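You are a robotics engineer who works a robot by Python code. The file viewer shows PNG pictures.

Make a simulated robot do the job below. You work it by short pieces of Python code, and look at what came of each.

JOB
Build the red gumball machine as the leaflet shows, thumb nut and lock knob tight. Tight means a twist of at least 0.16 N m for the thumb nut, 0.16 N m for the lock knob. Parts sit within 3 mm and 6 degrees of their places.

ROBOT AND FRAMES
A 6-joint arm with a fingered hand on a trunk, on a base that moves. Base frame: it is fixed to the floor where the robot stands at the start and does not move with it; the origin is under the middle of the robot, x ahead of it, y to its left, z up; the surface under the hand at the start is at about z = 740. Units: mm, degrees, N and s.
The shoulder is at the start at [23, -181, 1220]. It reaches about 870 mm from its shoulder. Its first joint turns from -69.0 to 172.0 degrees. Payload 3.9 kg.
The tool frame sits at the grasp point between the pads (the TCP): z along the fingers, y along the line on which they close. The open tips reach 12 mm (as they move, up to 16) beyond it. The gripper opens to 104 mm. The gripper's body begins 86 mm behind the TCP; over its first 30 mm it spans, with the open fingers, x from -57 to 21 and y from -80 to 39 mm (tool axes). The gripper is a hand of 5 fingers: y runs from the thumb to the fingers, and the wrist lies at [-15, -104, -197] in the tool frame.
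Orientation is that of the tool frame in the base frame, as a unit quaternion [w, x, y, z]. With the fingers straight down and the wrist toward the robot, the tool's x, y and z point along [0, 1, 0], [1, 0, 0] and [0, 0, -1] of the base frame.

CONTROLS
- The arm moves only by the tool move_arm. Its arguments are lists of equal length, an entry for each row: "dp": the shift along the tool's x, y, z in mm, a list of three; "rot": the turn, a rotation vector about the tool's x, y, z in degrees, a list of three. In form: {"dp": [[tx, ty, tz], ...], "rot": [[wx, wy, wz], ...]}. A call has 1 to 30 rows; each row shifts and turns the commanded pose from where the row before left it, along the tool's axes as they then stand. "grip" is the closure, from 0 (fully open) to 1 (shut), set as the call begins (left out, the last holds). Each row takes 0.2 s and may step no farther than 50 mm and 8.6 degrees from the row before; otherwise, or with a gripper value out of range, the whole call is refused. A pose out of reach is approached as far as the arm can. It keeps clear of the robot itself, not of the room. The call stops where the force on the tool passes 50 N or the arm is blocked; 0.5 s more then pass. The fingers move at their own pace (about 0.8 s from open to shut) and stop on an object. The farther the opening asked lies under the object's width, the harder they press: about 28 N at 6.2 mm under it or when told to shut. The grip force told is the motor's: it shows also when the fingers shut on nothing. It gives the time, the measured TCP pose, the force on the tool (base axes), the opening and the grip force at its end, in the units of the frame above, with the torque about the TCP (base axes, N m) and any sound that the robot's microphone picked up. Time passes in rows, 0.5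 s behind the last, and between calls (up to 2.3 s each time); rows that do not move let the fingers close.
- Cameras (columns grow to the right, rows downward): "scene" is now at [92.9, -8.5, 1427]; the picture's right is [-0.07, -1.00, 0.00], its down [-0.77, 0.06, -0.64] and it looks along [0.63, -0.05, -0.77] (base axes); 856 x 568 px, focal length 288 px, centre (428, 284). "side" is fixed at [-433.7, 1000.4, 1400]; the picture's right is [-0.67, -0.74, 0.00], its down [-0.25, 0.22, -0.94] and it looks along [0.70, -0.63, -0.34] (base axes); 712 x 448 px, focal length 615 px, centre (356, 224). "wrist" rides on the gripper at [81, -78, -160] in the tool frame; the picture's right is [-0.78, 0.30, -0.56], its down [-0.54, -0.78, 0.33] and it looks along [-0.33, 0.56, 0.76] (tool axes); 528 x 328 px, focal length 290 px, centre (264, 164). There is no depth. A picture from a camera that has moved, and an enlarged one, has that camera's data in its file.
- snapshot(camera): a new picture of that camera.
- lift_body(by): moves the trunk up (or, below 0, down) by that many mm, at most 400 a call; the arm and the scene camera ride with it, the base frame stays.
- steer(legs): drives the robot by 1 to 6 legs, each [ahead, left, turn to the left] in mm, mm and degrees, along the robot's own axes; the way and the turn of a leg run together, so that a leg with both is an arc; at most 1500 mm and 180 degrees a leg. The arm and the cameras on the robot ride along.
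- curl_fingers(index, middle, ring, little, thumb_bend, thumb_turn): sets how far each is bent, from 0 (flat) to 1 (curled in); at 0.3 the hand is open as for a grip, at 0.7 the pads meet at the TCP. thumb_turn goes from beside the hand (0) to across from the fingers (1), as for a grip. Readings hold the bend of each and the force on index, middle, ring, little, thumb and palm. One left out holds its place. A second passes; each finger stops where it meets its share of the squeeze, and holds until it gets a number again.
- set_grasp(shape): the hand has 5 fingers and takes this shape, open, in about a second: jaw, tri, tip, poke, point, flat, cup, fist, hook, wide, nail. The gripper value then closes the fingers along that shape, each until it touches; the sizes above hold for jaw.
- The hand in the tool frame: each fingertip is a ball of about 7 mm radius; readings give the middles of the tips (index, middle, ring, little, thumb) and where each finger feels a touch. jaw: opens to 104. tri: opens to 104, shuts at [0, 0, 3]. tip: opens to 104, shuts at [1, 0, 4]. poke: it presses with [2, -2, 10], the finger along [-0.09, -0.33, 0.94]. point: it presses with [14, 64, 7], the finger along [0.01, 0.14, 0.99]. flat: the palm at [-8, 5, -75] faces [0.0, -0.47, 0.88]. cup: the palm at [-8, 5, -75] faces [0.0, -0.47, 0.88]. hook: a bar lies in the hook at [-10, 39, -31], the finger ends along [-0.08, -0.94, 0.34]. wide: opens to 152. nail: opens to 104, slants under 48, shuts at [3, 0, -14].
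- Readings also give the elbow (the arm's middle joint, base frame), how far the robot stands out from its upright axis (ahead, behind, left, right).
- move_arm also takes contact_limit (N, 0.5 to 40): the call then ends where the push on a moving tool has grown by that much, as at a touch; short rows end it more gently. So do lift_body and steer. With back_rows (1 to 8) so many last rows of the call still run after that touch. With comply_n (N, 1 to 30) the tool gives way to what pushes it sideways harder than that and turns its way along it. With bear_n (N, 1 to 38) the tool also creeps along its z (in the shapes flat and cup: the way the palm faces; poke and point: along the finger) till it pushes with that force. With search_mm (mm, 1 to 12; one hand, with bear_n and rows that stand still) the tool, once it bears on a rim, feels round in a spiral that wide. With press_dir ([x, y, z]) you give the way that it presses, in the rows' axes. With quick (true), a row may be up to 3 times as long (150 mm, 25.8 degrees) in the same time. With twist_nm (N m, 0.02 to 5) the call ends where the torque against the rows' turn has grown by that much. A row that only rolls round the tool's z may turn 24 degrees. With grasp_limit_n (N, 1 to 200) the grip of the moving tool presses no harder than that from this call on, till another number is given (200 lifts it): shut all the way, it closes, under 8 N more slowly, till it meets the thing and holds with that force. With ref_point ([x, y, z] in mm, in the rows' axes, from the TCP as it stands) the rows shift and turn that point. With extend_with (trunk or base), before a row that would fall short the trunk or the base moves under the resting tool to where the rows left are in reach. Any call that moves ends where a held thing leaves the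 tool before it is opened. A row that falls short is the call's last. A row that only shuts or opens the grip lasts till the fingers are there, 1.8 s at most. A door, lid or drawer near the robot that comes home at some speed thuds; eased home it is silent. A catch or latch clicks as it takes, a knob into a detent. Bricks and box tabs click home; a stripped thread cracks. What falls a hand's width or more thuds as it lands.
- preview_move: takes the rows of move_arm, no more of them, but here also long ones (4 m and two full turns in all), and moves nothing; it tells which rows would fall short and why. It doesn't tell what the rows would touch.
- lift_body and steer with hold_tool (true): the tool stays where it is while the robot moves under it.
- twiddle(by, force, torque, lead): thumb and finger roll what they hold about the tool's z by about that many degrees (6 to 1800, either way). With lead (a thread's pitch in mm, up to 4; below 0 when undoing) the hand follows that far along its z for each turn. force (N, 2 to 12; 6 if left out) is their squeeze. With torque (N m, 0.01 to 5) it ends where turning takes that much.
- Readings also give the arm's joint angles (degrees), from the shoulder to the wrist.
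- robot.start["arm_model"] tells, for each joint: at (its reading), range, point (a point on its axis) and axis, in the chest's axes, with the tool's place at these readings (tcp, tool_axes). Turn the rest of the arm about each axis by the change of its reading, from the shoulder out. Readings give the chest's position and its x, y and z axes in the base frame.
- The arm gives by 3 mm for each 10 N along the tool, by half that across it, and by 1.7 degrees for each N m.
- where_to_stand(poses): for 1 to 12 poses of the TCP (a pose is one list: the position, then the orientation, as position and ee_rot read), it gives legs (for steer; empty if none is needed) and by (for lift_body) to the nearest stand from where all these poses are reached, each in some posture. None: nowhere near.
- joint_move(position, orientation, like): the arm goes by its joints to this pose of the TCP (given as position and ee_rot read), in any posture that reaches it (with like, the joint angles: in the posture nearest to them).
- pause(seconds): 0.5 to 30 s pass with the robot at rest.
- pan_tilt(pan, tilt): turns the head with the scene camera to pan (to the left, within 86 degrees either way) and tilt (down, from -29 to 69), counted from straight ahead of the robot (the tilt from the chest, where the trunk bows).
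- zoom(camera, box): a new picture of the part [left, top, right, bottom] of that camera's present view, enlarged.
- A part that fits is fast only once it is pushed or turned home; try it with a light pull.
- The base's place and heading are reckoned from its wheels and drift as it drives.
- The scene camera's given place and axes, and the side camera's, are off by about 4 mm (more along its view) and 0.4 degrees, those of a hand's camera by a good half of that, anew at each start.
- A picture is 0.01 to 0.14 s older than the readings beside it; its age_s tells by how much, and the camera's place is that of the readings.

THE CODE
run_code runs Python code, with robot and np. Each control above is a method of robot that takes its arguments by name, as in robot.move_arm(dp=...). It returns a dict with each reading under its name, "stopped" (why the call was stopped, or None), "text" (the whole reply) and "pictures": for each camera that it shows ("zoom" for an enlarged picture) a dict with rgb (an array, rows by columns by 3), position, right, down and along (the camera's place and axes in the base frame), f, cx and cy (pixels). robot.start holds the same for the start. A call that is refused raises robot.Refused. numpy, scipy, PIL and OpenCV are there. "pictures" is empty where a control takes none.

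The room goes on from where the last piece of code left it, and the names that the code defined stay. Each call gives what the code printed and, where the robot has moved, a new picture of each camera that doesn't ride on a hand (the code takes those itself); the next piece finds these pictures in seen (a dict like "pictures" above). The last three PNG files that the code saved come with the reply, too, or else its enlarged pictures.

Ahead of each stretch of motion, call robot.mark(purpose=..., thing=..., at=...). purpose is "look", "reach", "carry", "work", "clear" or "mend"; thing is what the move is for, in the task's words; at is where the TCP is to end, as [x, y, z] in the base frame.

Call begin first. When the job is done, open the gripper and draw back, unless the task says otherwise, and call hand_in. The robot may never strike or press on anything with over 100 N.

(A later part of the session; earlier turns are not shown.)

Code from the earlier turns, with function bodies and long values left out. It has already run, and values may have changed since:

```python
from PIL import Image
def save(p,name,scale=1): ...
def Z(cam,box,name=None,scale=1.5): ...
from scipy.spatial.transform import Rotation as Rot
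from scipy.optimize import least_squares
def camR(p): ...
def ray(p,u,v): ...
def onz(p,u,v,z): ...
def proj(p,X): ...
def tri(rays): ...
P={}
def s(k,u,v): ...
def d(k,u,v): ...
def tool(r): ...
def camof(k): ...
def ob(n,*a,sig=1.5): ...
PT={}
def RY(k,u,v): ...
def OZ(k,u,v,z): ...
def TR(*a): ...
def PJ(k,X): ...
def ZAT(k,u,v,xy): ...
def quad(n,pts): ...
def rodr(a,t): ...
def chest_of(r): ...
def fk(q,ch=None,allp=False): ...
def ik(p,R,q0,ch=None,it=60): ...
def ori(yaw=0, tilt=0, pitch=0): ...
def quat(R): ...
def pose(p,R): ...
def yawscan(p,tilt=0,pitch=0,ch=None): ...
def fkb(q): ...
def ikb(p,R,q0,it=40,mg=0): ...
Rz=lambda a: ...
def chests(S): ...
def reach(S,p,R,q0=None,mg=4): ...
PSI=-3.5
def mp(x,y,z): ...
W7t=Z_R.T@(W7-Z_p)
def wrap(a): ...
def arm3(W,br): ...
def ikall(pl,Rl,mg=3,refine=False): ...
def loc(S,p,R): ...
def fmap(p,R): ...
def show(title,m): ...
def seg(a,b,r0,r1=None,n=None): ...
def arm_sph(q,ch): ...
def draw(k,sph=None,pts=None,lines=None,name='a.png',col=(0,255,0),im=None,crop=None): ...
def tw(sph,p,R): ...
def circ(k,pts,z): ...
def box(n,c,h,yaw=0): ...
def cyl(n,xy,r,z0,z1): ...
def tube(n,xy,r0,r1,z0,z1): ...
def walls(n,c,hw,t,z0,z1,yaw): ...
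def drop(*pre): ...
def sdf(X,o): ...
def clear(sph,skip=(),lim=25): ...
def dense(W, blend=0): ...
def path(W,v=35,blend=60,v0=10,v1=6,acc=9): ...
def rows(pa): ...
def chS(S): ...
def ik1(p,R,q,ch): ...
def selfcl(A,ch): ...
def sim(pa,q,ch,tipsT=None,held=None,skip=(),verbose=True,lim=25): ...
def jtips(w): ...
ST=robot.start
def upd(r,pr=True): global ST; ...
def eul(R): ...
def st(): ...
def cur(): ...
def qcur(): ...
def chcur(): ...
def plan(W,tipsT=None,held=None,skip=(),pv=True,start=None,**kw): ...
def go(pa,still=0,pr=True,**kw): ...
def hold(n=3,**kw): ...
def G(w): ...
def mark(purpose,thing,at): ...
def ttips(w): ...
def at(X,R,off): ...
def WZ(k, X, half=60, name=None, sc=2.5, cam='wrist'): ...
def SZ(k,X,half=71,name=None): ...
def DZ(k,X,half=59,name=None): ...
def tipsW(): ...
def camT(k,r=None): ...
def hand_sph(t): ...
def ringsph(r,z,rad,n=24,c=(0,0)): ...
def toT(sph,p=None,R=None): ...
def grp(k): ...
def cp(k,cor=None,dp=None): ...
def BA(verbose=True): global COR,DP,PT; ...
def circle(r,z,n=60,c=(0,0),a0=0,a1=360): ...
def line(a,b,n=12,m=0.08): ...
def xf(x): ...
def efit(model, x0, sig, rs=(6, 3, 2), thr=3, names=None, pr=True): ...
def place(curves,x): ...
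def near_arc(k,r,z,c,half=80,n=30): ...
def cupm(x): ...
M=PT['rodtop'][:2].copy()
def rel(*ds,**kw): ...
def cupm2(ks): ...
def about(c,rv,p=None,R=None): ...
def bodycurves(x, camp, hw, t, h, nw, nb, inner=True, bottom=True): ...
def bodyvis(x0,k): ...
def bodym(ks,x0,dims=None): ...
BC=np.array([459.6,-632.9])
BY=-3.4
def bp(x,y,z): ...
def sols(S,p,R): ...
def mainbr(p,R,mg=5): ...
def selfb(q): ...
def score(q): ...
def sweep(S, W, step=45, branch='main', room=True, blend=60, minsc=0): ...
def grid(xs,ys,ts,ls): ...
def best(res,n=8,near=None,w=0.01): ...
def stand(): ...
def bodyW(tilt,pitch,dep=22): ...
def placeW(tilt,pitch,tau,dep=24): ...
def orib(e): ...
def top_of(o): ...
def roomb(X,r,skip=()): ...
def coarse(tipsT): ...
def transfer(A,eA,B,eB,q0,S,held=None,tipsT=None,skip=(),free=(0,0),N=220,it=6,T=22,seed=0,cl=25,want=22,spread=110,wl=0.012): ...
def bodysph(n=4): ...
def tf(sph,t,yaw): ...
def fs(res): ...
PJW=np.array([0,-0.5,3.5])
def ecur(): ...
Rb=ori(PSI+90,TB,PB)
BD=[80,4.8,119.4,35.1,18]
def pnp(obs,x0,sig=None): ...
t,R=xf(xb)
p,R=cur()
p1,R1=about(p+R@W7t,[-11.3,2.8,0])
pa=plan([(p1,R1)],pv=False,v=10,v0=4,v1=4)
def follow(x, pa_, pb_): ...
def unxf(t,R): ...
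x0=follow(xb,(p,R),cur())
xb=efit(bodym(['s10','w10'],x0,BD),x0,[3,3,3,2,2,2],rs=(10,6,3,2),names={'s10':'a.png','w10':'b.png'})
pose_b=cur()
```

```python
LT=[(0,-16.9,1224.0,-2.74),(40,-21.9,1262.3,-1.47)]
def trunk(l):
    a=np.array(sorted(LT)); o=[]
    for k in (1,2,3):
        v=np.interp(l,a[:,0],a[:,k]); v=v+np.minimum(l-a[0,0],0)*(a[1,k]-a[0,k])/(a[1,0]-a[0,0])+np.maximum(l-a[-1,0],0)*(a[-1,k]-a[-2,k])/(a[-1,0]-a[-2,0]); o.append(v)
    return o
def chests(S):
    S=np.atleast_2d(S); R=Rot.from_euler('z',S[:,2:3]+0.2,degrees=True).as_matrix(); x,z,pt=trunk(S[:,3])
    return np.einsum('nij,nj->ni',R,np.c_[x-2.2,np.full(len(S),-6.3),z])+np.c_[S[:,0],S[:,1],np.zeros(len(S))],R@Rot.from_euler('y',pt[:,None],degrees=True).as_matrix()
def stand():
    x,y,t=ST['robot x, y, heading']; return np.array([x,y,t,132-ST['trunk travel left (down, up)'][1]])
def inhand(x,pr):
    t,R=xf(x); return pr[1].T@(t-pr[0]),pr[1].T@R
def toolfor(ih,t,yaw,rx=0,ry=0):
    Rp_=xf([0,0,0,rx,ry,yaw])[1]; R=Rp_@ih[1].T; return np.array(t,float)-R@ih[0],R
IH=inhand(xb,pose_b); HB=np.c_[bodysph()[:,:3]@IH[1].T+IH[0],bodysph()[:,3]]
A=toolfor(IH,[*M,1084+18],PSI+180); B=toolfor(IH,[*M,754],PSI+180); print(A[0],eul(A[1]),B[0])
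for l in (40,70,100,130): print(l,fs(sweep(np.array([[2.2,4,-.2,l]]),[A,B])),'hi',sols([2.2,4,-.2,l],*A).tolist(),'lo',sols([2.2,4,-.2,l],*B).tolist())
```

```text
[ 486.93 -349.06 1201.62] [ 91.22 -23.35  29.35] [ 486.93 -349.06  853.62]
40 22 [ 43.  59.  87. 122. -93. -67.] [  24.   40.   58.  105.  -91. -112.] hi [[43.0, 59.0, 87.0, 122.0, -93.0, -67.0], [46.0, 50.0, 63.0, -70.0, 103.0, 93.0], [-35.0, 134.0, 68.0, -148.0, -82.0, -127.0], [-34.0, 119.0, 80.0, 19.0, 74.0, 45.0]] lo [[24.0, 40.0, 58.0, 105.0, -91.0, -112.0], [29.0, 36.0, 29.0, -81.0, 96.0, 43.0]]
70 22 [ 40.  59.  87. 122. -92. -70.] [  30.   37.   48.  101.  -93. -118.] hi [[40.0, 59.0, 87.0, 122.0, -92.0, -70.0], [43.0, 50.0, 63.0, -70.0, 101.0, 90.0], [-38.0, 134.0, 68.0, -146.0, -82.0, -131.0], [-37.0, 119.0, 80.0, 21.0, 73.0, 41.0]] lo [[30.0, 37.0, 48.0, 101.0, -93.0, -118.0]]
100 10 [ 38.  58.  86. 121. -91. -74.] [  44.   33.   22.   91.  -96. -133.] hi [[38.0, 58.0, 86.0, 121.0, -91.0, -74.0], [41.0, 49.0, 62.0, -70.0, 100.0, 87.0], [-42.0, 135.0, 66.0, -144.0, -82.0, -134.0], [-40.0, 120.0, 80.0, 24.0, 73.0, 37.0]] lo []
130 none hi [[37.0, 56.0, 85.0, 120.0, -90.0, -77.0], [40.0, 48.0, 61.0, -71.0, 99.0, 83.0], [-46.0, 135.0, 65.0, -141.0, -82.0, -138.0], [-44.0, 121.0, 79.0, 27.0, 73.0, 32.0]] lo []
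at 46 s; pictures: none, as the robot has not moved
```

```python
A=toolfor(IH,[*M,1084+24],PSI+180)
Wb=transfer(cur()[0],ecur(),A[0],eul(A[1]),qcur(),chcur(),held=HB,free=(3,3),cl=24,spread=120,it=9)
Bm=toolfor(IH,[*M,830],PSI+180)
pb=plan(Wb[1:-1]+[(*A,20),Bm],held=HB,v=24,v0=5,acc=4)
print(np.c_[pb[0],[eul(R) for R in pb[1]]].round()[::4])
```

```text
transfer: margin 21 clear 25 len 979 end [ 47.  59.  86. 121. -94. -66.]
rows 60 err 0.0 dq 8 |q6| 39 self 66 marg [63. 43. 27. 41. 22. 72.] end [  24.   47.   73.  113.  -88. -100.] {'arm': {'rod': 20.4}, 'hand': {}, 'held': {'rod': 23.3}}
preview: every row is in reach
fingertips at the last pose, as now bent (base frame): [[482.0, -342.0, 928.0], [499.0, -343.0, 934.0], [513.0, -345.0, 944.0], [522.0, -359.0, 957.0], [488.0, -356.0, 922.0]]
[[ 459. -580.  913.  -92.  -22.   29.]
 [ 461. -579.  915.  -84.  -22.   29.]
 [ 464. -576.  920.  -68.  -22.   29.]
 [ 470. -570.  931.  -51.  -22.   29.]
 [ 480. -558.  950.  -35.  -22.   28.]
 [ 494. -538.  982.  -19.  -22.   28.]
 [ 514. -505. 1031.   -3.  -23.   28.]
 [ 535. -459. 1099.   14.  -23.   28.]
 [ 544. -414. 1158.   30.  -24.   28.]
 [ 538. -383. 1193.   46.  -24.   28.]
 [ 523. -365. 1207.   63.  -24.   29.]
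 [ 504. -354. 1210.   79.  -23.   29.]
 [ 487. -349. 1176.   91.  -23.   29.]
 [ 487. -349. 1080.   91.  -23.   29.]
 [ 487. -349.  985.   91.  -23.   29.]
 [ 487. -349.  930.   91.  -23.   29.]]
at 46 s; pictures: scene, side
```

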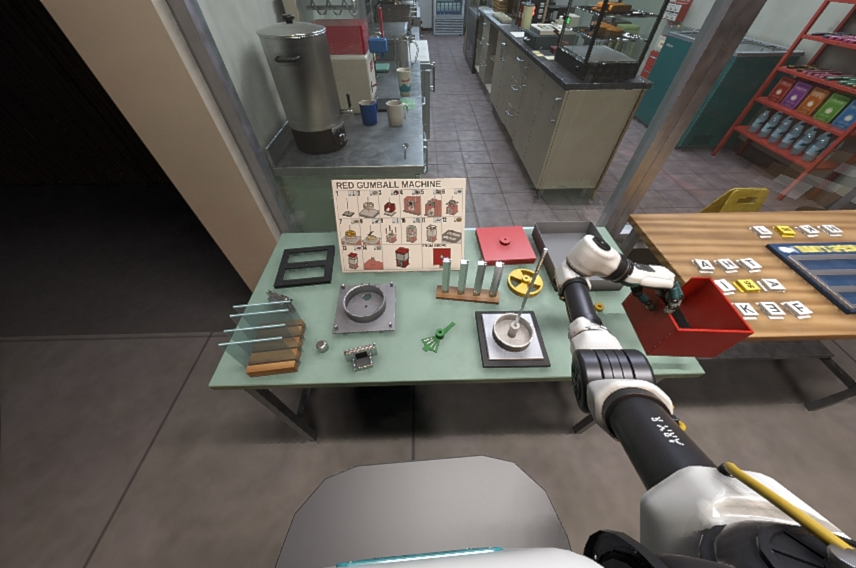

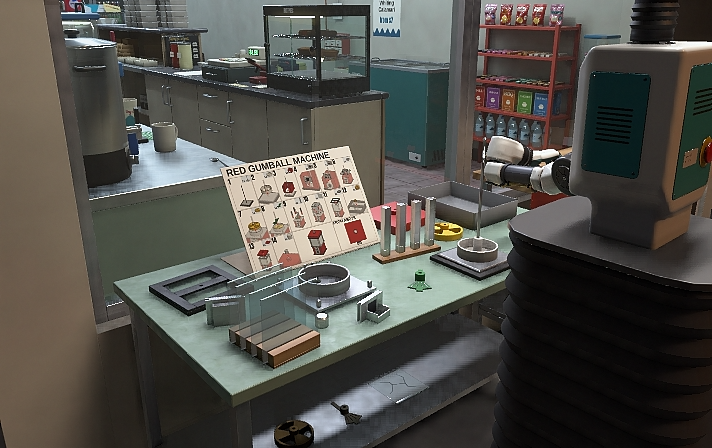

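```python
def bodysph2():
    return np.array([[*(Rz(90*i)@[75,s_,z]),6] for z in (5,30,60,90,115) for i in range(4) for s_ in np.linspace(-75,75,17)[:-1]])
def heldof(sph,ih): return np.c_[sph[:,:3]@ih[1].T+ih[0],sph[:,3]]
HB2=heldof(bodysph2(),IH)
sim(path([cur()]+Wb[1:-1]+[(*A,20),Bm],v=8,v0=8,v1=8),qcur(),chcur(),None,HB2,lim=40)
print([np.r_[w[0],eul(w[1])[0]].round().tolist() for w in Wb])
pa=plan(Wb[1:8],held=HB2,pv=False,v=28,v0=5,acc=4)
go(pa); print(ST['fingertips'])
x0=follow(xb,pose_b,cur()); print(x0)
SZ('s11',x0[:3]+[0,0,60],110); WZ('w11',x0[:3],264)
xb=efit(bodym(['s11','w11'],x0,BD),x0,[3,3,3,2,2,2],rs=(10,6,3,2)); pose_b=cur()
```

```text
rows 169 err 0.0 dq 3 |q6| 39 self 66 marg [63. 43. 27. 41. 22. 72.] end [  24.   47.   73.  113.  -88. -100.] {'arm': {'rod': 20.2}, 'held': {'rod': 20.7, 'tray': 37.3}}
[[459.0, -580.0, 913.0, -92.0], [464.0, -577.0, 919.0, -67.0], [472.0, -567.0, 935.0, -46.0], [484.0, -552.0, 959.0, -29.0], [497.0, -533.0, 989.0, -16.0], [511.0, -511.0, 1023.0, -5.0], [524.0, -487.0, 1059.0, 5.0], [534.0, -462.0, 1095.0, 13.0], [542.0, -437.0, 1130.0, 21.0], [545.0, -412.0, 1161.0, 31.0], [542.0, -391.0, 1186.0, 41.0], [532.0, -372.0, 1203.0, 54.0], [514.0, -358.0, 1211.0, 71.0], [487.0, -349.0, 1208.0, 91.0]]
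rows 27 err 0.0 dq 5 |q6| 42 self 66 marg [ 63.  43.  29. 110.  22.  93.] end [  0.  69. 115.  26. -42.  26.] {'arm': {'rod': 20.4}, 'hand': {}, 'held': {}}
t 52.5 p [ 530.6 -462.4 1095.4] ytp [ 12.7 -23.2  27.9] F [0.2, -0.1, -8.1] M [0.06, 0.63, 0.0] w 0.0 ff [16.7, 9.3, 4.5, 0.0, 29.8, 0.1]  {'touch': [[4.2, 13.4, -18.4], [-11.1, 2.4, 2.0], [-26.8, 5.0, -3.0], None, [2.4, -7.4, 6.8]], "joints allow a turn about the tool's z of": [140.0, -30.0]}
[[1.9, 6.9, 4.7], [-11.2, 6.1, 3.8], [-26.6, 9.5, -0.7], [-41.4, 1.0, -11.6], [2.3, -10.6, 3.7]]
[ 606.38 -453.04  993.77   -0.23    1.47   97.99]
fit [ 602.99 -450.22  992.87    6.55    2.84   92.57] sd [0.17 0.1  0.1  0.05 0.05 0.05] n 228 inl 0.91
at 52 s; pictures: scene, side, 123_zoom.png, 125_zoom.png
```

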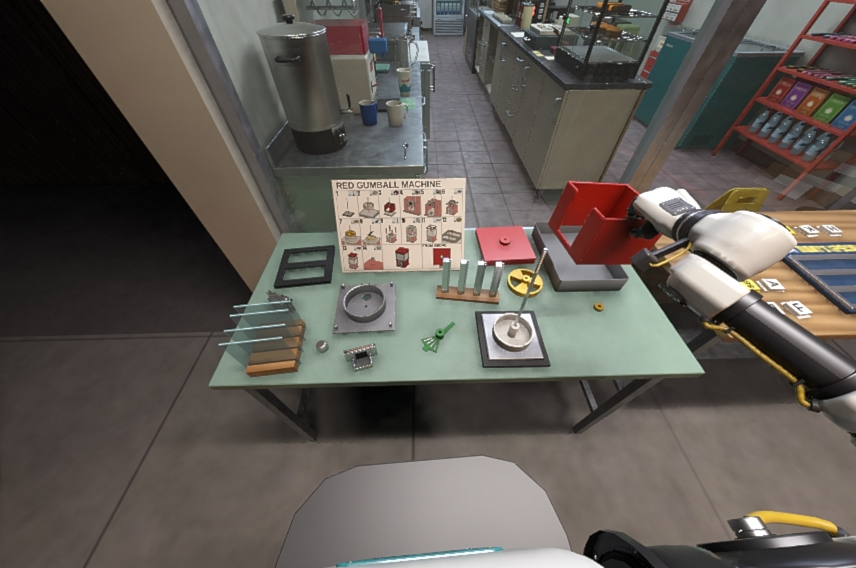

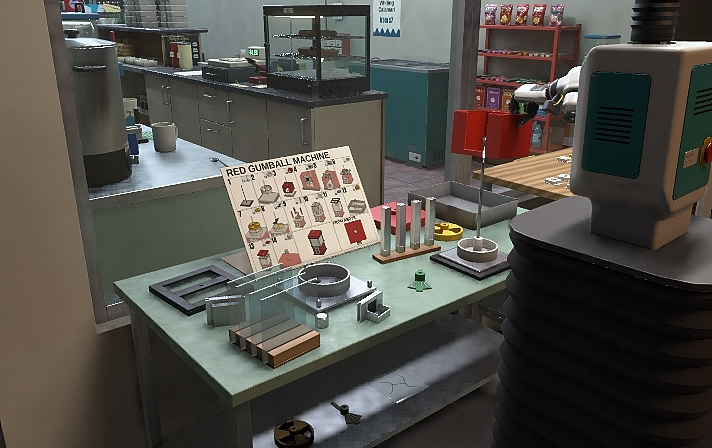

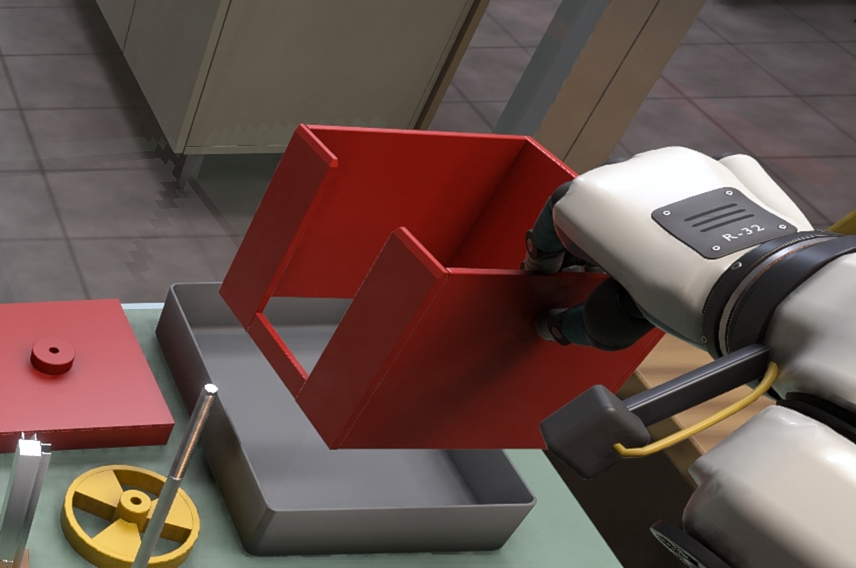

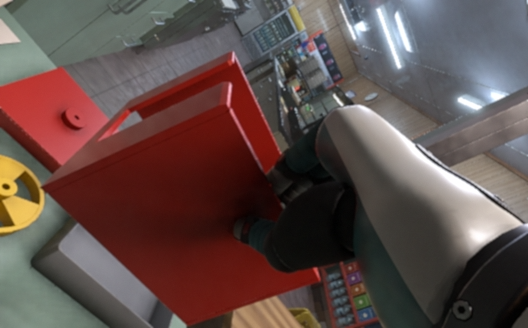

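```python
IH=inhand(xb,pose_b); HB=heldof(bodysph(6),IH); HB2=heldof(bodysph2(),IH)
print('pinch in the body frame',-IH[1].T@IH[0]+IH[1].T@PJW)
A=toolfor(IH,[*M,1084+30],PSI+180); B=toolfor(IH,[*M,754],PSI+180); Bm=toolfor(IH,[*M,830],PSI+180); print(A[0],eul(A[1]))
print(fs(sweep(stand()[None],[A,B])))
Wb=transfer(cur()[0],ecur(),A[0],eul(A[1]),qcur(),chcur(),held=HB,free=(2,2),cl=30,spread=70,it=7)
sim(path(Wb[:-1]+[(*A,20),Bm],v=8,v0=8,v1=8),qcur(),chcur(),None,HB2,lim=45)
pb=plan(Wb[1:-1]+[(*A,20),toolfor(IH,[*M,1060],PSI+180)],held=HB,v=24,v0=5,acc=4,pv=False)
print(np.c_[pb[0],[eul(R) for R in pb[1]]].round()[::3])
```

```text
pinch in the body frame [ 1.34 75.94 96.68]
[ 485.39 -347.38 1213.54] [100.4  -31.26  28.97]
19 [ 45.  58.  85. 125. -96. -75.] [  27.   39.   53.  106.  -96. -122.]
transfer: margin 19 clear 34 len 476 end [ 48.  58.  85. 125. -96. -74.]
rows 97 err 0.0 dq 3 |q6| 38 self 156 marg [62. 69. 29. 38. 20. 63.] end [  25.   46.   70.  114.  -92. -109.] {'arm': {}, 'held': {'rod': 33.6, 'cuprim': 42.8}}
rows 27 err 0.0 dq 8 |q6| 38 self 211 marg [62. 74. 29. 38. 21. 91.] end [ 39.  59.  86. 126. -92. -81.] {'arm': {}, 'hand': {}, 'held': {}}
[[ 531. -462. 1095.   13.  -23.   28.]
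 [ 538. -452. 1109.   18.  -23.   27.]
 [ 550. -432. 1137.   28.  -23.   27.]
 [ 553. -414. 1166.   40.  -23.   27.]
 [ 547. -399. 1191.   53.  -24.   28.]
 [ 534. -386. 1209.   65.  -26.   29.]
 [ 517. -373. 1218.   78.  -27.   30.]
 [ 499. -359. 1218.   90.  -30.   30.]
 [ 485. -347. 1194.  100.  -31.   29.]
 [ 485. -347. 1160.  100.  -31.   29.]]
at 52 s; pictures: none, as the robot has not moved
```

```python
go(pb); print(ST['fingertips'])
def Z2(k,X,half,cam):
    return WZ(k,X,half,None,{'scene':1.6,'side':1.8,'wrist':2.5}[cam],cam)
def tiny(): Image.new('RGB',(8,8)).save('z.png')
def fitbody(n,half=120,names=None):
    global xb,pose_b,IH
    x0=follow(xb,pose_b,cur()); print('expected',x0)
    SZ('s%d'%n,x0[:3]+[0,0,60],half); WZ('w%d'%n,x0[:3],264)
    xb=efit(bodym(['s%d'%n,'w%d'%n],x0,BD),x0,[3,3,3,2,2,2],rs=(10,6,3,2),names=names); pose_b=cur(); IH=inhand(xb,pose_b)
    print('pinch in the body frame',-IH[1].T@IH[0]+IH[1].T@PJW)
fitbody(12,150,{'s12':'a.png'})
```

```text
t 58.6 p [ 487.2 -347.4 1161.3] ytp [100.7 -31.6  29.1] F [-0.4, -0.9, -9.5] M [-0.3, -0.16, 0.07] w 0.6 ff [8.5, 21.9, 0.1, 0.0, 25.1, 0.0]  {'touch': [[3.0, 9.2, -17.1], [-9.2, 12.8, 3.6], None, None, [-9.4, -1.0, 0.5]], "joints allow a turn about the tool's z of": [50.0, -20.0]}
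[[5.6, -0.6, 1.7], [-5.9, 13.3, 6.8], [-27.5, 9.7, -2.1], [-41.4, 1.0, -11.6], [-11.4, -1.7, -0.5]]
expected [ 495.07 -270.1  1061.99    0.14   -0.29  176.65]
fit [ 488.56 -273.32 1059.88   -1.73    2.58  176.06] sd [0.31 0.25 0.17 0.13 0.15 0.14] n 89 inl 0.52
pinch in the body frame [-1.08 75.8  96.24]
at 59 s; pictures: scene, side, a.png
```

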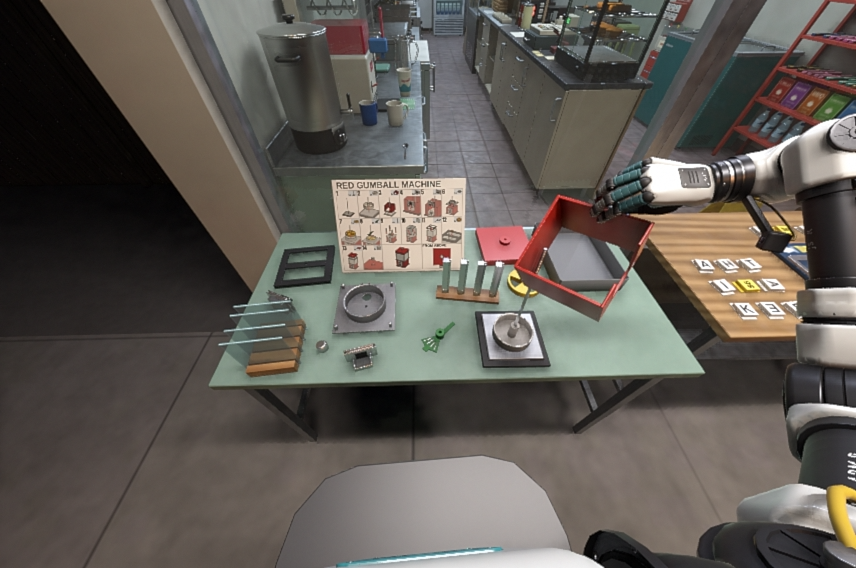

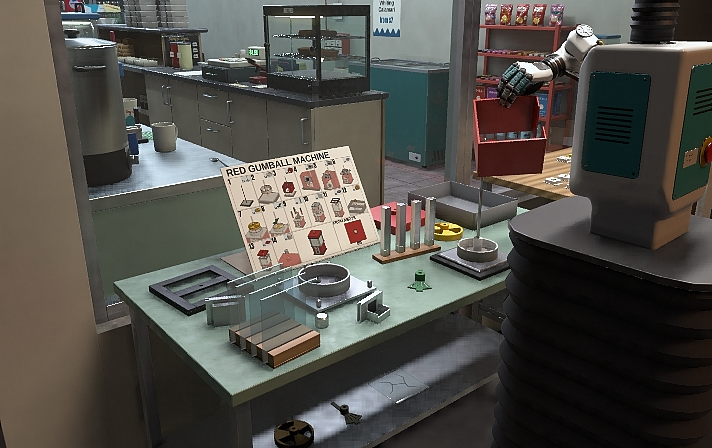

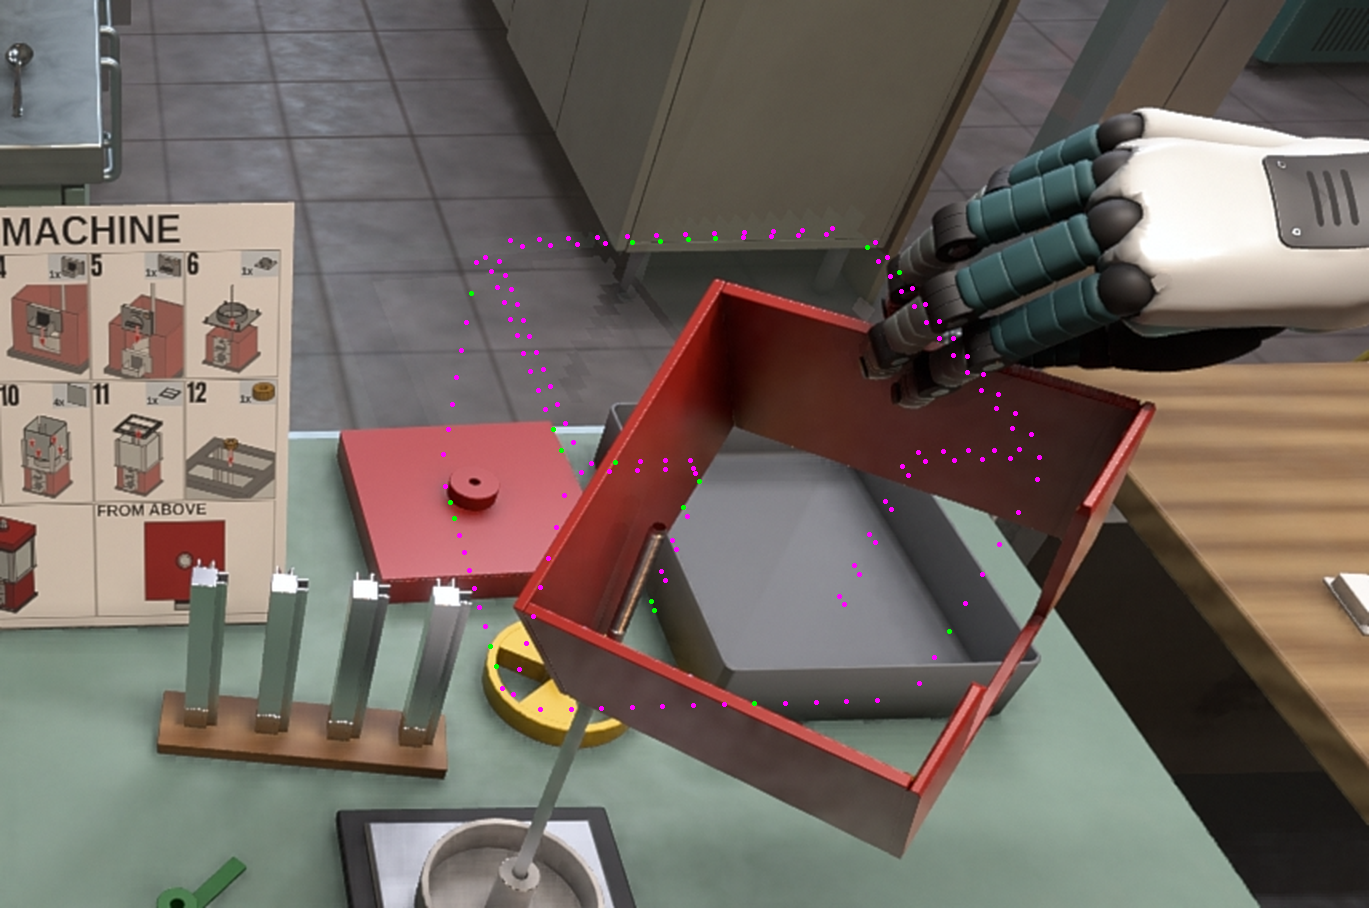

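```python
x0=pnp([('s12',(80,80,119.4),(1156,405)),('s12',(-80,80,119.4),(720,281)),('s12',(-80,-80,119.4),(515,607)),('s12',(80,-80,119.4),(918,795)),('s12',(80,-80,0),(902,857)),('s12',(-80,-80,0),(566,694))],[480,-320,1060,-30,-20,130])
DZ('d12',x0[:3]+[0,0,60],85)
xb=efit(bodym(['s12','w12','d12'],x0,BD),x0,[3,3,3,2,2,2],rs=(6,3,2),names={'s12':'a.png','d12':'b.png','w12':'c.png'}); pose_b=cur(); IH=inhand(xb,pose_b)
t,R=xf(xb); print('corners',(np.array([[80,80,0],[80,-80,0],[-80,-80,0],[-80,80,0]])@R.T+t),'rod tip in body',R.T@(PT['rodtop']-t))
print('tips in body',(tipsW()-t)@R); print(toolfor(IH,[*M,754],PSI+180)[0],eul(toolfor(IH,[*M,754],PSI+180)[1]))
```

```text
pnp [ 479.05 -353.74 1032.93  -28.92  -17.94  223.8 ] res 2.3
fit [ 477.81 -350.22 1034.62  -27.93  -18.34  224.6 ] sd [0.11 0.12 0.09 0.06 0.07 0.05] n 347 inl 0.61
corners [[ 468.48 -450.35 1086.45]
 [ 370.37 -358.09 1000.06]
 [ 487.14 -250.08  982.79]
 [ 585.26 -342.34 1069.17]] rod tip in body [-59.68 -10.23  73.22]
tips in body [[  6.9   67.29 102.41]
 [ -8.69  70.19 112.4 ]
 [-12.17  93.36 115.56]
 [ -9.   111.99 114.14]
 [ -0.1   82.91 103.86]]
[ 483.62 -342.43  858.21] [35.65 -7.97 58.19]
at 59 s; pictures: a.png, b.png, c.png
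```

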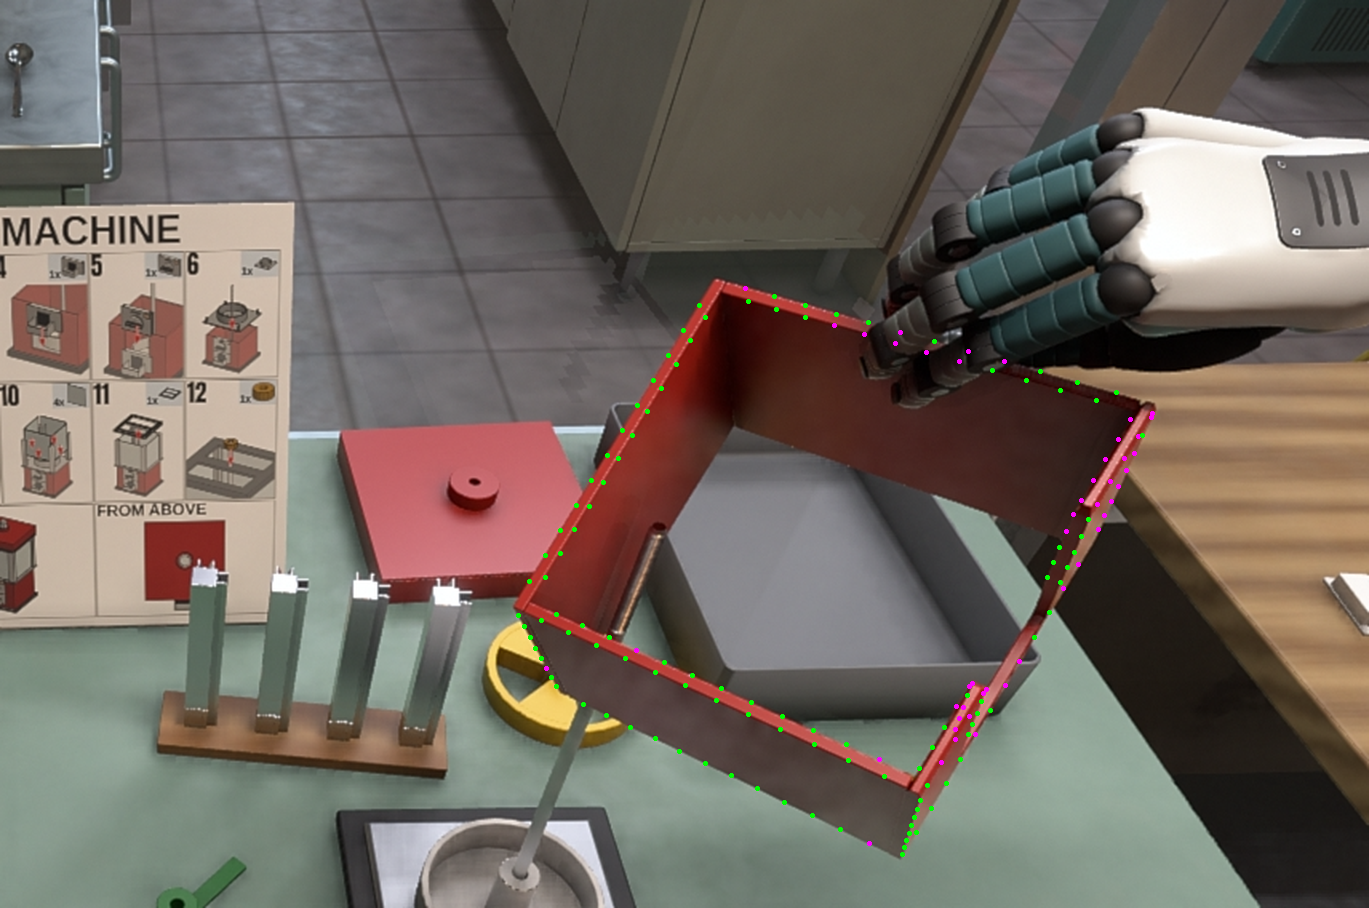

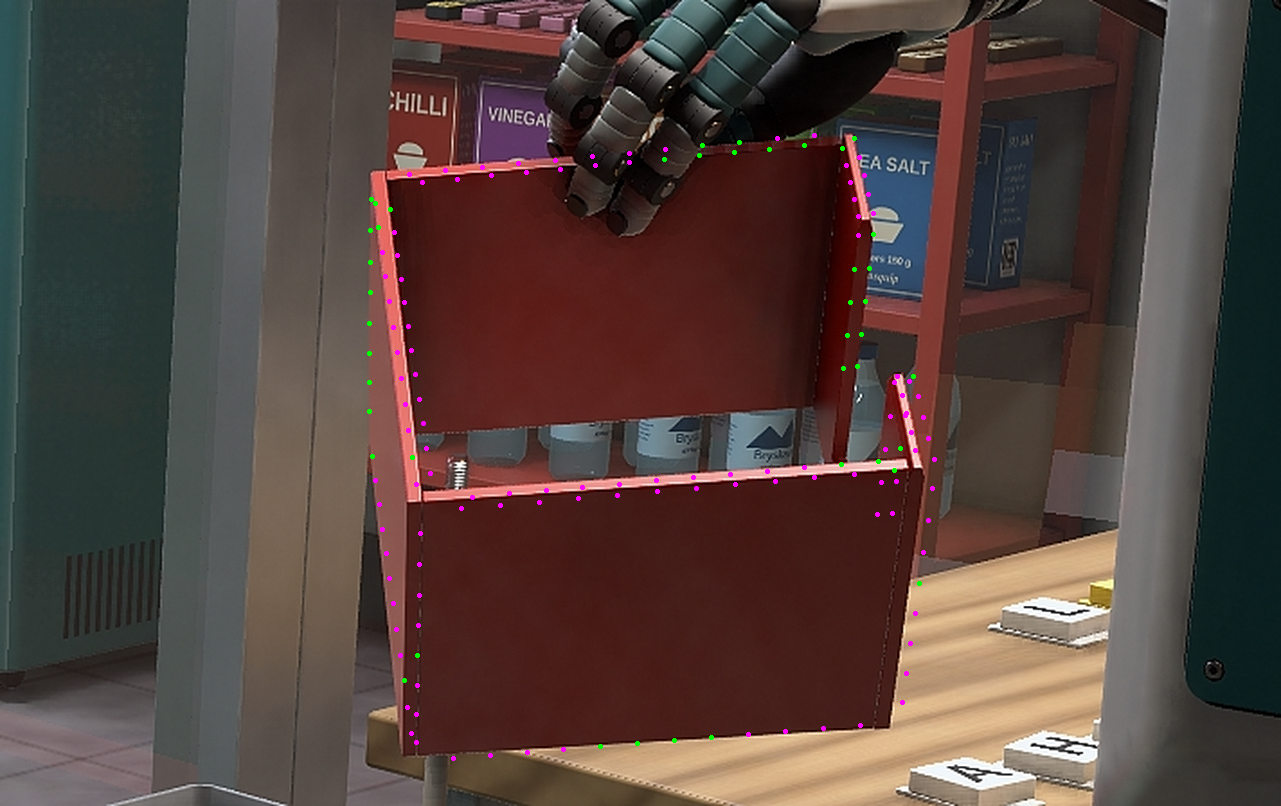

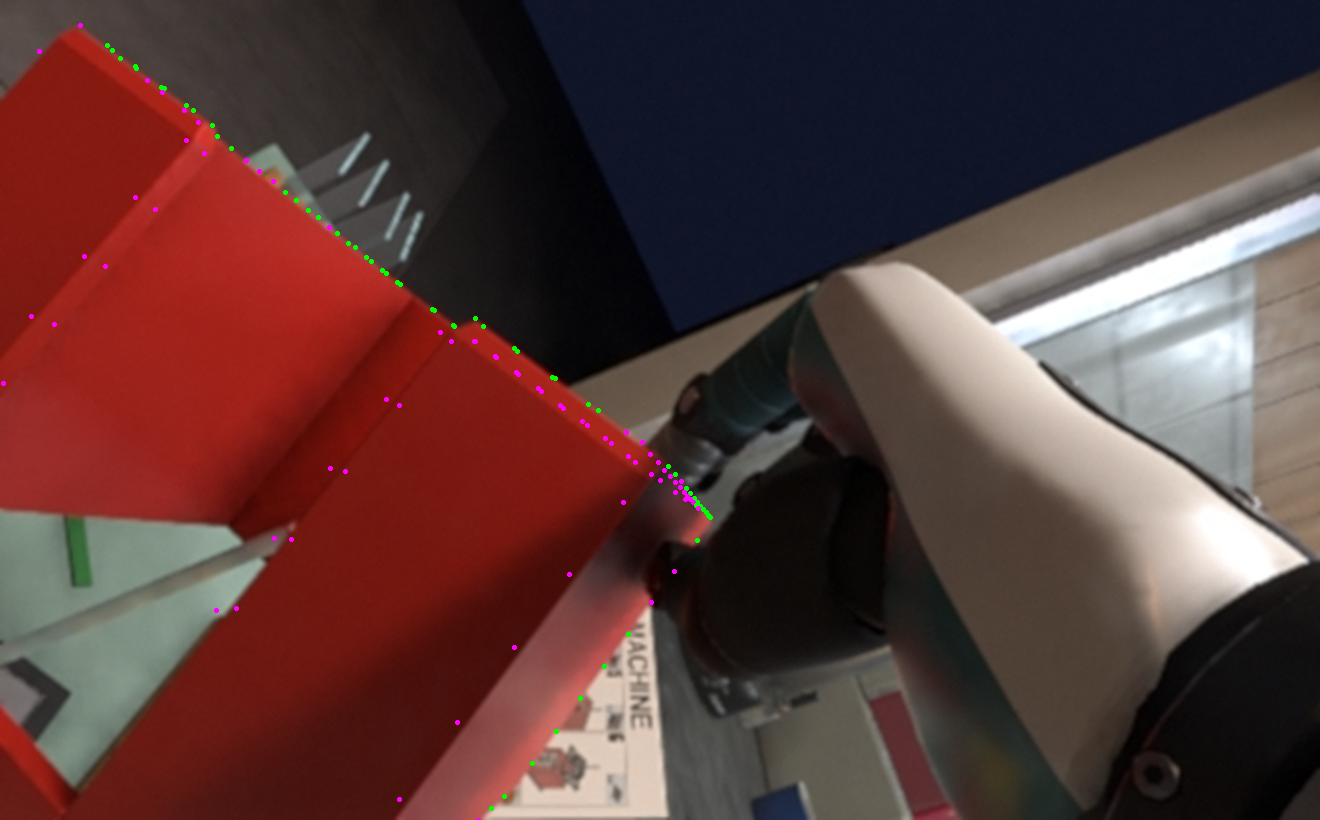

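```python
def bodypose(e,z,tau,xo=0,yaw=0):
    R=Rz(PSI+yaw)@Rot.from_euler('x',-tau,degrees=True).as_matrix()@Rz(180); edge=mp(xo,e,z); return edge-R@np.array([0,-80,0]),R
def toolof(ih,t,Rp_): R=Rp_@ih[1].T; return np.array(t,float)-R@ih[0],R
def bodysph3():
    return np.array([[*(Rz(90*i)@[77.5,s_,z]),2.5] for z in (2.5,30,60,90,117) for i in range(4) for s_ in np.linspace(-77.5,77.5,41)[:-1]])
HB3=heldof(bodysph3(),IH)
for e in (20,26,32):
    T1=toolof(IH,*bodypose(e,975,33)); T2=toolof(IH,*bodypose(e,806,33))
    print(e,T1[0],eul(T1[1]),T2[0])
    pa=path([cur(),(*T1,40),T2],v=8,v0=8,v1=8); o=sim(pa,qcur(),chcur(),ST['fingertips'],HB3,lim=40)
    print([clear(tw(HB3,p,R),lim=99).get('rod') for p,R in list(zip(*pa))[::3]])
for tau,e,z in [(33,26,791),(15,26,791),(15,59,791),(15,59,762),(5,80,762),(0,80,754)]:
    T=toolof(IH,*bodypose(e,z,tau)); print(tau,e,T[0],eul(T[1]),sols(stand(),*T).tolist(),clear(tw(hand_sph(ST['fingertips']),*T),lim=40))
```

```text
20 [ 484.93 -321.1  1145.47] [ 57.65 -37.88  32.11] [ 484.93 -321.1   976.47]
rows 54 err 244.4 dq 19 |q6| 0 self 211 marg [49. 35. 26.  0. 23.  9.] end [ -17.   79.  117.  151.   -1. -112.] {'arm': {}, 'hand': {'rod': 20.7}, 'held': {'rod': 2.2, 'cuphub': 5.1, 'cuprim': 16.0}}
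[2.2, 8.5, 7.1, 5.6, 4.8, 4.4, 4.4, 5.1, 5.9, 7.4, 9.0, 11.1, 12.6, 12.8, 12.8, 12.8, 12.8, 12.8, 12.8]
26 [ 485.29 -315.11 1145.47] [ 57.65 -37.88  32.11] [ 485.29 -315.11  976.47]
rows 54 err 252.5 dq 20 |q6| 0 self 211 marg [49. 33. 25.  0. 23.  8.] end [ -17.   78.  119.  144.    2. -105.] {'arm': {}, 'hand': {'rod': 15.1}, 'held': {'rod': 2.2, 'cuphub': 11.1, 'cuprim': 16.0}}
[2.2, 8.8, 8.0, 6.9, 6.5, 6.7, 7.3, 8.3, 9.9, 11.8, 14.1, 16.8, 18.6, 18.8, 18.8, 18.8, 18.8, 18.8, 18.8]
32 [ 485.66 -309.12 1145.47] [ 57.65 -37.88  32.11] [ 485.66 -309.12  976.47]
rows 54 err 262.8 dq 19 |q6| 0 self 211 marg [49. 32. 23.  0. 23.  7.] end [ -17.   78.  120.  144.    2. -106.] {'arm': {}, 'hand': {'rod': 9.4}, 'held': {'rod': 2.2, 'cuphub': 17.1, 'cuprim': 16.0}}
[2.2, 9.2, 8.8, 8.3, 8.3, 8.9, 10.2, 11.7, 13.9, 16.3, 19.2, 22.5, 24.6, 24.8, 24.8, 24.8, 24.8, 24.8, 24.8]
33 26 [ 485.29 -315.11  961.47] [ 57.65 -37.88  32.11] [[-20.0, 56.0, 120.0, 64.0, -13.0, -45.0], [-16.0, 50.0, 99.0, -55.0, 21.0, 67.0], [-58.0, 122.0, 121.0, 111.0, 54.0, -52.0], [-62.0, 121.0, 97.0, -88.0, -52.0, 156.0]] {'rod': 15.1}
15 26 [ 482.29 -364.22  931.14] [ 49.45 -25.18  47.29] [[-14.0, 45.0, 85.0, -26.0, 35.0, 49.0]] {}
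15 59 [ 484.3  -331.28  931.14] [ 49.45 -25.18  47.29] [[-14.0, 41.0, 89.0, -32.0, 32.0, 52.0]] {'rod': 38.5}
15 59 [ 484.3  -331.28  902.14] [ 49.45 -25.18  47.29] [[-13.0, 56.0, 96.0, 157.0, -25.0, -121.0], [-12.0, 38.0, 83.0, -33.0, 36.0, 50.0]] {'rod': 38.5}
5 80 [ 484.21 -332.78  879.11] [ 41.28 -14.71  54.85] [[-10.0, 49.0, 85.0, 161.0, -36.0, -122.0], [-9.0, 33.0, 74.0, -28.0, 44.0, 48.0]] {}
0 80 [ 483.62 -342.43  858.21] [35.65 -7.97 58.19] [[-7.0, 45.0, 75.0, 162.0, -45.0, -122.0], [-5.0, 30.0, 65.0, -26.0, 52.0, 48.0]] {}
at 59 s; pictures: none, as the robot has not moved
```

```python
e=25
for z in (985,1000,1015):
    T1=toolof(IH,*bodypose(e,z,33)); pa=path([cur(),T1],v=8,v0=8,v1=8); o=sim(pa,qcur(),chcur(),ST['fingertips'],HB3,lim=40); print(o['Q'][::4,3:].round().tolist())
for l in (-20,-80,-140,-200):
    print(l)
    for tau,e,z in [(33,25,806),(15,26,791),(15,59,762),(0,80,754)]:
        T=toolof(IH,*bodypose(e,z,tau)); print('  ',tau,e,[q for q in sols([2.2,4,-.2,l],*T).tolist() if q[4]<0])
```

```text
rows 35 err 201.4 dq 19 |q6| 12 self 211 marg [60. 31. 32.  0. 23. 37.] end [  -5.  116.  110.  164.  -12. -135.] {'arm': {}, 'hand': {}, 'held': {'rod': 2.2}}
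[[126.0, -92.0, -82.0], [128.0, -82.0, -81.0], [132.0, -70.0, -82.0], [137.0, -58.0, -84.0], [149.0, -44.0, -91.0], [164.0, -35.0, -105.0], [164.0, -28.0, -107.0], [158.0, -21.0, -99.0], [164.0, -15.0, -122.0]]
rows 35 err 195.9 dq 19 |q6| 11 self 211 marg [62. 30. 30.  0. 23. 46.] end [  -3.  117.  111.  164.  -11. -125.] {'arm': {}, 'hand': {}, 'held': {'rod': 2.2}}
[[126.0, -92.0, -82.0], [128.0, -82.0, -81.0], [132.0, -71.0, -81.0], [137.0, -58.0, -83.0], [149.0, -44.0, -90.0], [164.0, -36.0, -103.0], [164.0, -26.0, -110.0], [164.0, -20.0, -110.0], [164.0, -15.0, -118.0]]
rows 35 err 182.9 dq 23 |q6| 11 self 211 marg [63. 30. 29.  0. 23. 52.] end [  -1.  116.  114.  164.  -11. -112.] {'arm': {}, 'hand': {}, 'held': {'rod': 2.2}}
[[126.0, -92.0, -82.0], [128.0, -82.0, -81.0], [131.0, -71.0, -81.0], [137.0, -58.0, -82.0], [148.0, -45.0, -88.0], [164.0, -36.0, -100.0], [163.0, -29.0, -95.0], [164.0, -21.0, -113.0], [164.0, -14.0, -98.0]]
-20
   33 25 []
   15 26 [[-24.0, 79.0, 95.0, -160.0, -29.0, -145.0]]
   15 59 []
   0 80 []
-80
   33 25 []
   15 26 []
   15 59 []
   0 80 []
-140
   33 25 []
   15 26 []
   15 59 []
   0 80 [[-36.0, 85.0, 96.0, -135.0, -40.0, -152.0], [-59.0, 106.0, 93.0, -106.0, -61.0, -167.0]]
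-200
   33 25 []
   15 26 []
   15 59 []
   0 80 []
at 59 s; pictures: none, as the robot has not moved
```

```python
tb_,Rbody=xf(xb)
def hang(psi,e,z,comp=0,xo=0):
    # the body as it hangs, turned so that its low edge is psi off square; comp: share of the side tilt taken out
    ex=Rbody[:,0]; a=np.degrees(np.arctan2(ex[1],ex[0])); R=Rz(PSI+180+psi-a)@Rbody
    h=Rz(PSI+180+psi)@np.array([0,1.,0]); R=Rot.from_rotvec(h*comp*np.arcsin(ex[2])).as_matrix()@R
    edge=np.r_[M,z]+Rz(PSI+psi)@np.array([xo,e,0]); return edge-R@np.array([0,-80,0]),R
ex=Rbody[:,0]; psi0=(np.degrees(np.arctan2(ex[1],ex[0]))-PSI-180)%360; edge0=tb_+Rbody@[0,-80,0]; print(psi0,edge0,Rz(PSI+psi0).T@(edge0-np.r_[M,0]))
for dl in (0,50,90):
  ch=chS([2.2,4,-.2,40+dl]); q0=ik1(*cur(),qcur(),ch)[0]
  for comp in (0,1):
    W=[cur(),(*toolof(IH,*hang(psi0,28,940,0,-15)),30),(*toolof(IH,*hang(psi0-10,26,860,0.2*comp,-5)),30),(*toolof(IH,*hang(20,26,825,0.6*comp)),30),toolof(IH,*hang(0,26,812,comp))]
    print(dl,comp,W[-1][0],eul(W[-1][1]))
    pa=path(W,v=8,v0=8,v1=8); o=sim(pa,q0,ch,ST['fingertips'],HB3,lim=40); print(o['Q'][::6,[1,3,4]].round().tolist())
```

```text
46.26660905631746 [ 428.76 -304.09  991.43] [-70.06  18.82 991.43]
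0 0 [ 503.66 -316.55  981.87] [ 54.45 -31.61  29.05]
rows 46 err 0.0 dq 5 |q6| 25 self 168 marg [55. 72. 24. 38. 23. 86.] end [-11.  56. 120.  64. -25. -38.] {'arm': {}, 'hand': {'rod': 7.0}, 'held': {'rod': 2.2, 'cuphub': 11.8, 'cuprim': 16.7}}
[[59.0, 126.0, -92.0], [53.0, 120.0, -91.0], [49.0, 115.0, -86.0], [50.0, 113.0, -76.0], [53.0, 112.0, -63.0], [56.0, 109.0, -50.0], [59.0, 101.0, -37.0], [59.0, 82.0, -27.0]]
0 1 [ 485.27 -315.43  982.34] [ 57.62 -37.82  32.2 ]
rows 46 err 0.0 dq 11 |q6| 10 self 172 marg [45. 73. 22. 38. 23. 83.] end [-21.  60. 122.  57. -11. -34.] {'arm': {}, 'hand': {'rod': 9.3}, 'held': {'rod': 2.2, 'cuphub': 11.8, 'cuprim': 22.0}}
[[59.0, 126.0, -92.0], [53.0, 120.0, -91.0], [50.0, 116.0, -86.0], [52.0, 116.0, -75.0], [56.0, 117.0, -60.0], [61.0, 119.0, -44.0], [67.0, 118.0, -27.0], [68.0, 94.0, -11.0]]
50 0 [ 503.66 -316.55  981.87] [ 54.45 -31.61  29.05]
rows 46 err 0.0 dq 4 |q6| 29 self 143 marg [59. 69. 30. 40. 23. 80.] end [ -7.  47. 114.  70. -29. -52.] {'arm': {}, 'hand': {'rod': 7.0}, 'held': {'rod': 2.2, 'cuphub': 11.8, 'cuprim': 16.7}}
[[57.0, 124.0, -92.0], [50.0, 117.0, -91.0], [46.0, 112.0, -87.0], [46.0, 110.0, -78.0], [48.0, 109.0, -65.0], [49.0, 106.0, -53.0], [51.0, 99.0, -41.0], [50.0, 84.0, -32.0]]
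50 1 [ 485.27 -315.43  982.34] [ 57.62 -37.82  32.2 ]
rows 46 err 0.0 dq 6 |q6| 16 self 155 marg [51. 69. 27. 40. 23. 78.] end [-15.  51. 117.  75. -16. -58.] {'arm': {}, 'hand': {'rod': 9.3}, 'held': {'rod': 2.2, 'cuphub': 11.8, 'cuprim': 22.0}}
[[57.0, 124.0, -92.0], [50.0, 117.0, -91.0], [46.0, 113.0, -86.0], [47.0, 112.0, -76.0], [50.0, 114.0, -63.0], [53.0, 114.0, -48.0], [56.0, 112.0, -34.0], [56.0, 97.0, -20.0]]
90 0 [ 503.66 -316.55  981.87] [ 54.45 -31.61  29.05]
rows 46 err 0.0 dq 3 |q6| 30 self 123 marg [62. 65. 36. 43. 23. 75.] end [ -4.  42. 108.  74. -30. -62.] {'arm': {}, 'hand': {'rod': 7.0}, 'held': {'rod': 2.2, 'cuphub': 11.8, 'cuprim': 16.7}}
[[54.0, 121.0, -92.0], [47.0, 114.0, -92.0], [43.0, 110.0, -88.0], [42.0, 108.0, -79.0], [43.0, 107.0, -67.0], [44.0, 104.0, -56.0], [45.0, 99.0, -44.0], [44.0, 86.0, -34.0]]
90 1 [ 485.27 -315.43  982.34] [ 57.62 -37.82  32.2 ]
rows 46 err 0.0 dq 4 |q6| 20 self 138 marg [55. 66. 33. 43. 23. 73.] end [-11.  46. 111.  85. -20. -73.] {'arm': {}, 'hand': {'rod': 9.3}, 'held': {'rod': 2.2, 'cuphub': 11.8, 'cuprim': 22.0}}
[[54.0, 121.0, -92.0], [47.0, 114.0, -92.0], [43.0, 110.0, -87.0], [43.0, 110.0, -78.0], [45.0, 111.0, -65.0], [47.0, 112.0, -52.0], [49.0, 110.0, -38.0], [49.0, 100.0, -25.0]]
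at 59 s; pictures: none, as the robot has not moved
```

```python
W=[(*toolof(IH,*hang(psi0,22,945,0,-20)),30),(*toolof(IH,*hang(psi0-10,22,860,0,-8)),30),(*toolof(IH,*hang(20,22,825,0,-3)),30),toolof(IH,*hang(0,23,816,0,-3))]
sim(path([cur()]+W,v=6,v0=6,v1=6),qcur(),chcur(),ST['fingertips'],HB3,lim=40)
pa=plan(W,held=HB3,v=20,v0=5,v1=5,acc=4,pv=False)
dp_,rot_=rows(pa); print(robot.preview_move(dp=dp_,rot=rot_)['text'][:200])
mark('mend','red body',W[-1][0])
go(pa); print(ST['fingertips'])
def fitbody(n,half=120,names=None,cams='swd',rs=(10,6,3,2)):
    global xb,pose_b,IH
    x0=follow(xb,pose_b,cur()); print('expected',x0); ks=[]
    if 's' in cams: SZ('s%d'%n,x0[:3]+[0,0,60],half); ks.append('s%d'%n)
    if 'w' in cams: WZ('w%d'%n,x0[:3],264); ks.append('w%d'%n)
    if 'd' in cams: DZ('d%d'%n,x0[:3]+[0,0,50],80); ks.append('d%d'%n)
    xb=efit(bodym(ks,x0,BD),x0,[3,3,3,2,2,2],rs=rs,names=names); pose_b=cur(); IH=inhand(xb,pose_b)
    t,R=xf(xb); print('tips in body',((tipsW()-t)@R)[[0,1,4]].round(1).tolist())
    c=np.array([[80,-80,0],[-80,-80,0],[-80,80,0],[80,80,0]])@R.T+t; print('corners (machine frame)',((c-np.r_[M,0])@Rz(PSI)).round(1).tolist())
fitbody(13,100,{'s13':'a.png','d13':'b.png'})
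```

```text
rows 60 err 0.0 dq 4 |q6| 23 self 173 marg [56. 73. 24. 38. 23. 85.] end [-10.  58. 120.  64. -23. -36.] {'arm': {}, 'hand': {'rod': 10.5}, 'held': {'rod': 2.2, 'cuphub': 10.8, 'cuprim': 20.2}}
rows 21 err 0.0 dq 10 |q6| 23 self 173 marg [56. 73. 24. 38. 23. 85.] end [-10.  58. 120.  64. -23. -36.] {'arm': {}, 'hand': {'rod': 10.5}, 'held': {'rod': 2.2, 'cuphub': 10.8, 'cuprim': 20.2}}
every row is in reach
fingertips at the last pose, as now bent (base frame): [[498.0, -316.0, 981.0], [516.0, -314.0, 988.0], [520.0, -331.0, 1003.0], [517.0, -348.0, 1013.0], [506.0, -329.0, 990.0]]
t 63.2 p [ 500.  -320.1  986.5] ytp [ 54.1 -31.1  28.7] F [-0.2, -1.4, -7.5] M [-0.21, 0.09, 0.01] w 0.1 ff [6.9, 22.7, 0.1, 0.1, 26.9, 0.1]  {'touch': [[1.5, 5.6, -19.6], [-13.3, 15.2, -0.3], None, None, [-13.7, 4.4, -2.6]], "joints allow a turn about the tool's z of": [180.0, -90.0]}
[[4.9, -6.8, -1.7], [-9.1, 11.8, 5.6], [-26.8, 11.2, -1.9], [-41.9, 3.7, -11.8], [-17.3, 3.2, -4.4]]
expected [ 490.24 -315.37  859.9   -32.61    8.07  178.38]
fit [ 498.62 -326.    860.68  -36.14    3.44  180.33] sd [0.1  0.08 0.09 0.05 0.04 0.05] n 369 inl 0.79
tips in body [[13.2, 67.9, 100.3], [-8.2, 71.3, 111.5], [-1.4, 85.2, 109.7]]
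corners (machine frame) [[-76.6, 5.4, 818.3], [82.9, 13.0, 808.8], [94.7, -115.8, 903.0], [-64.9, -123.4, 912.6]]
at 63 s; pictures: scene, side, a.png, b.png
```

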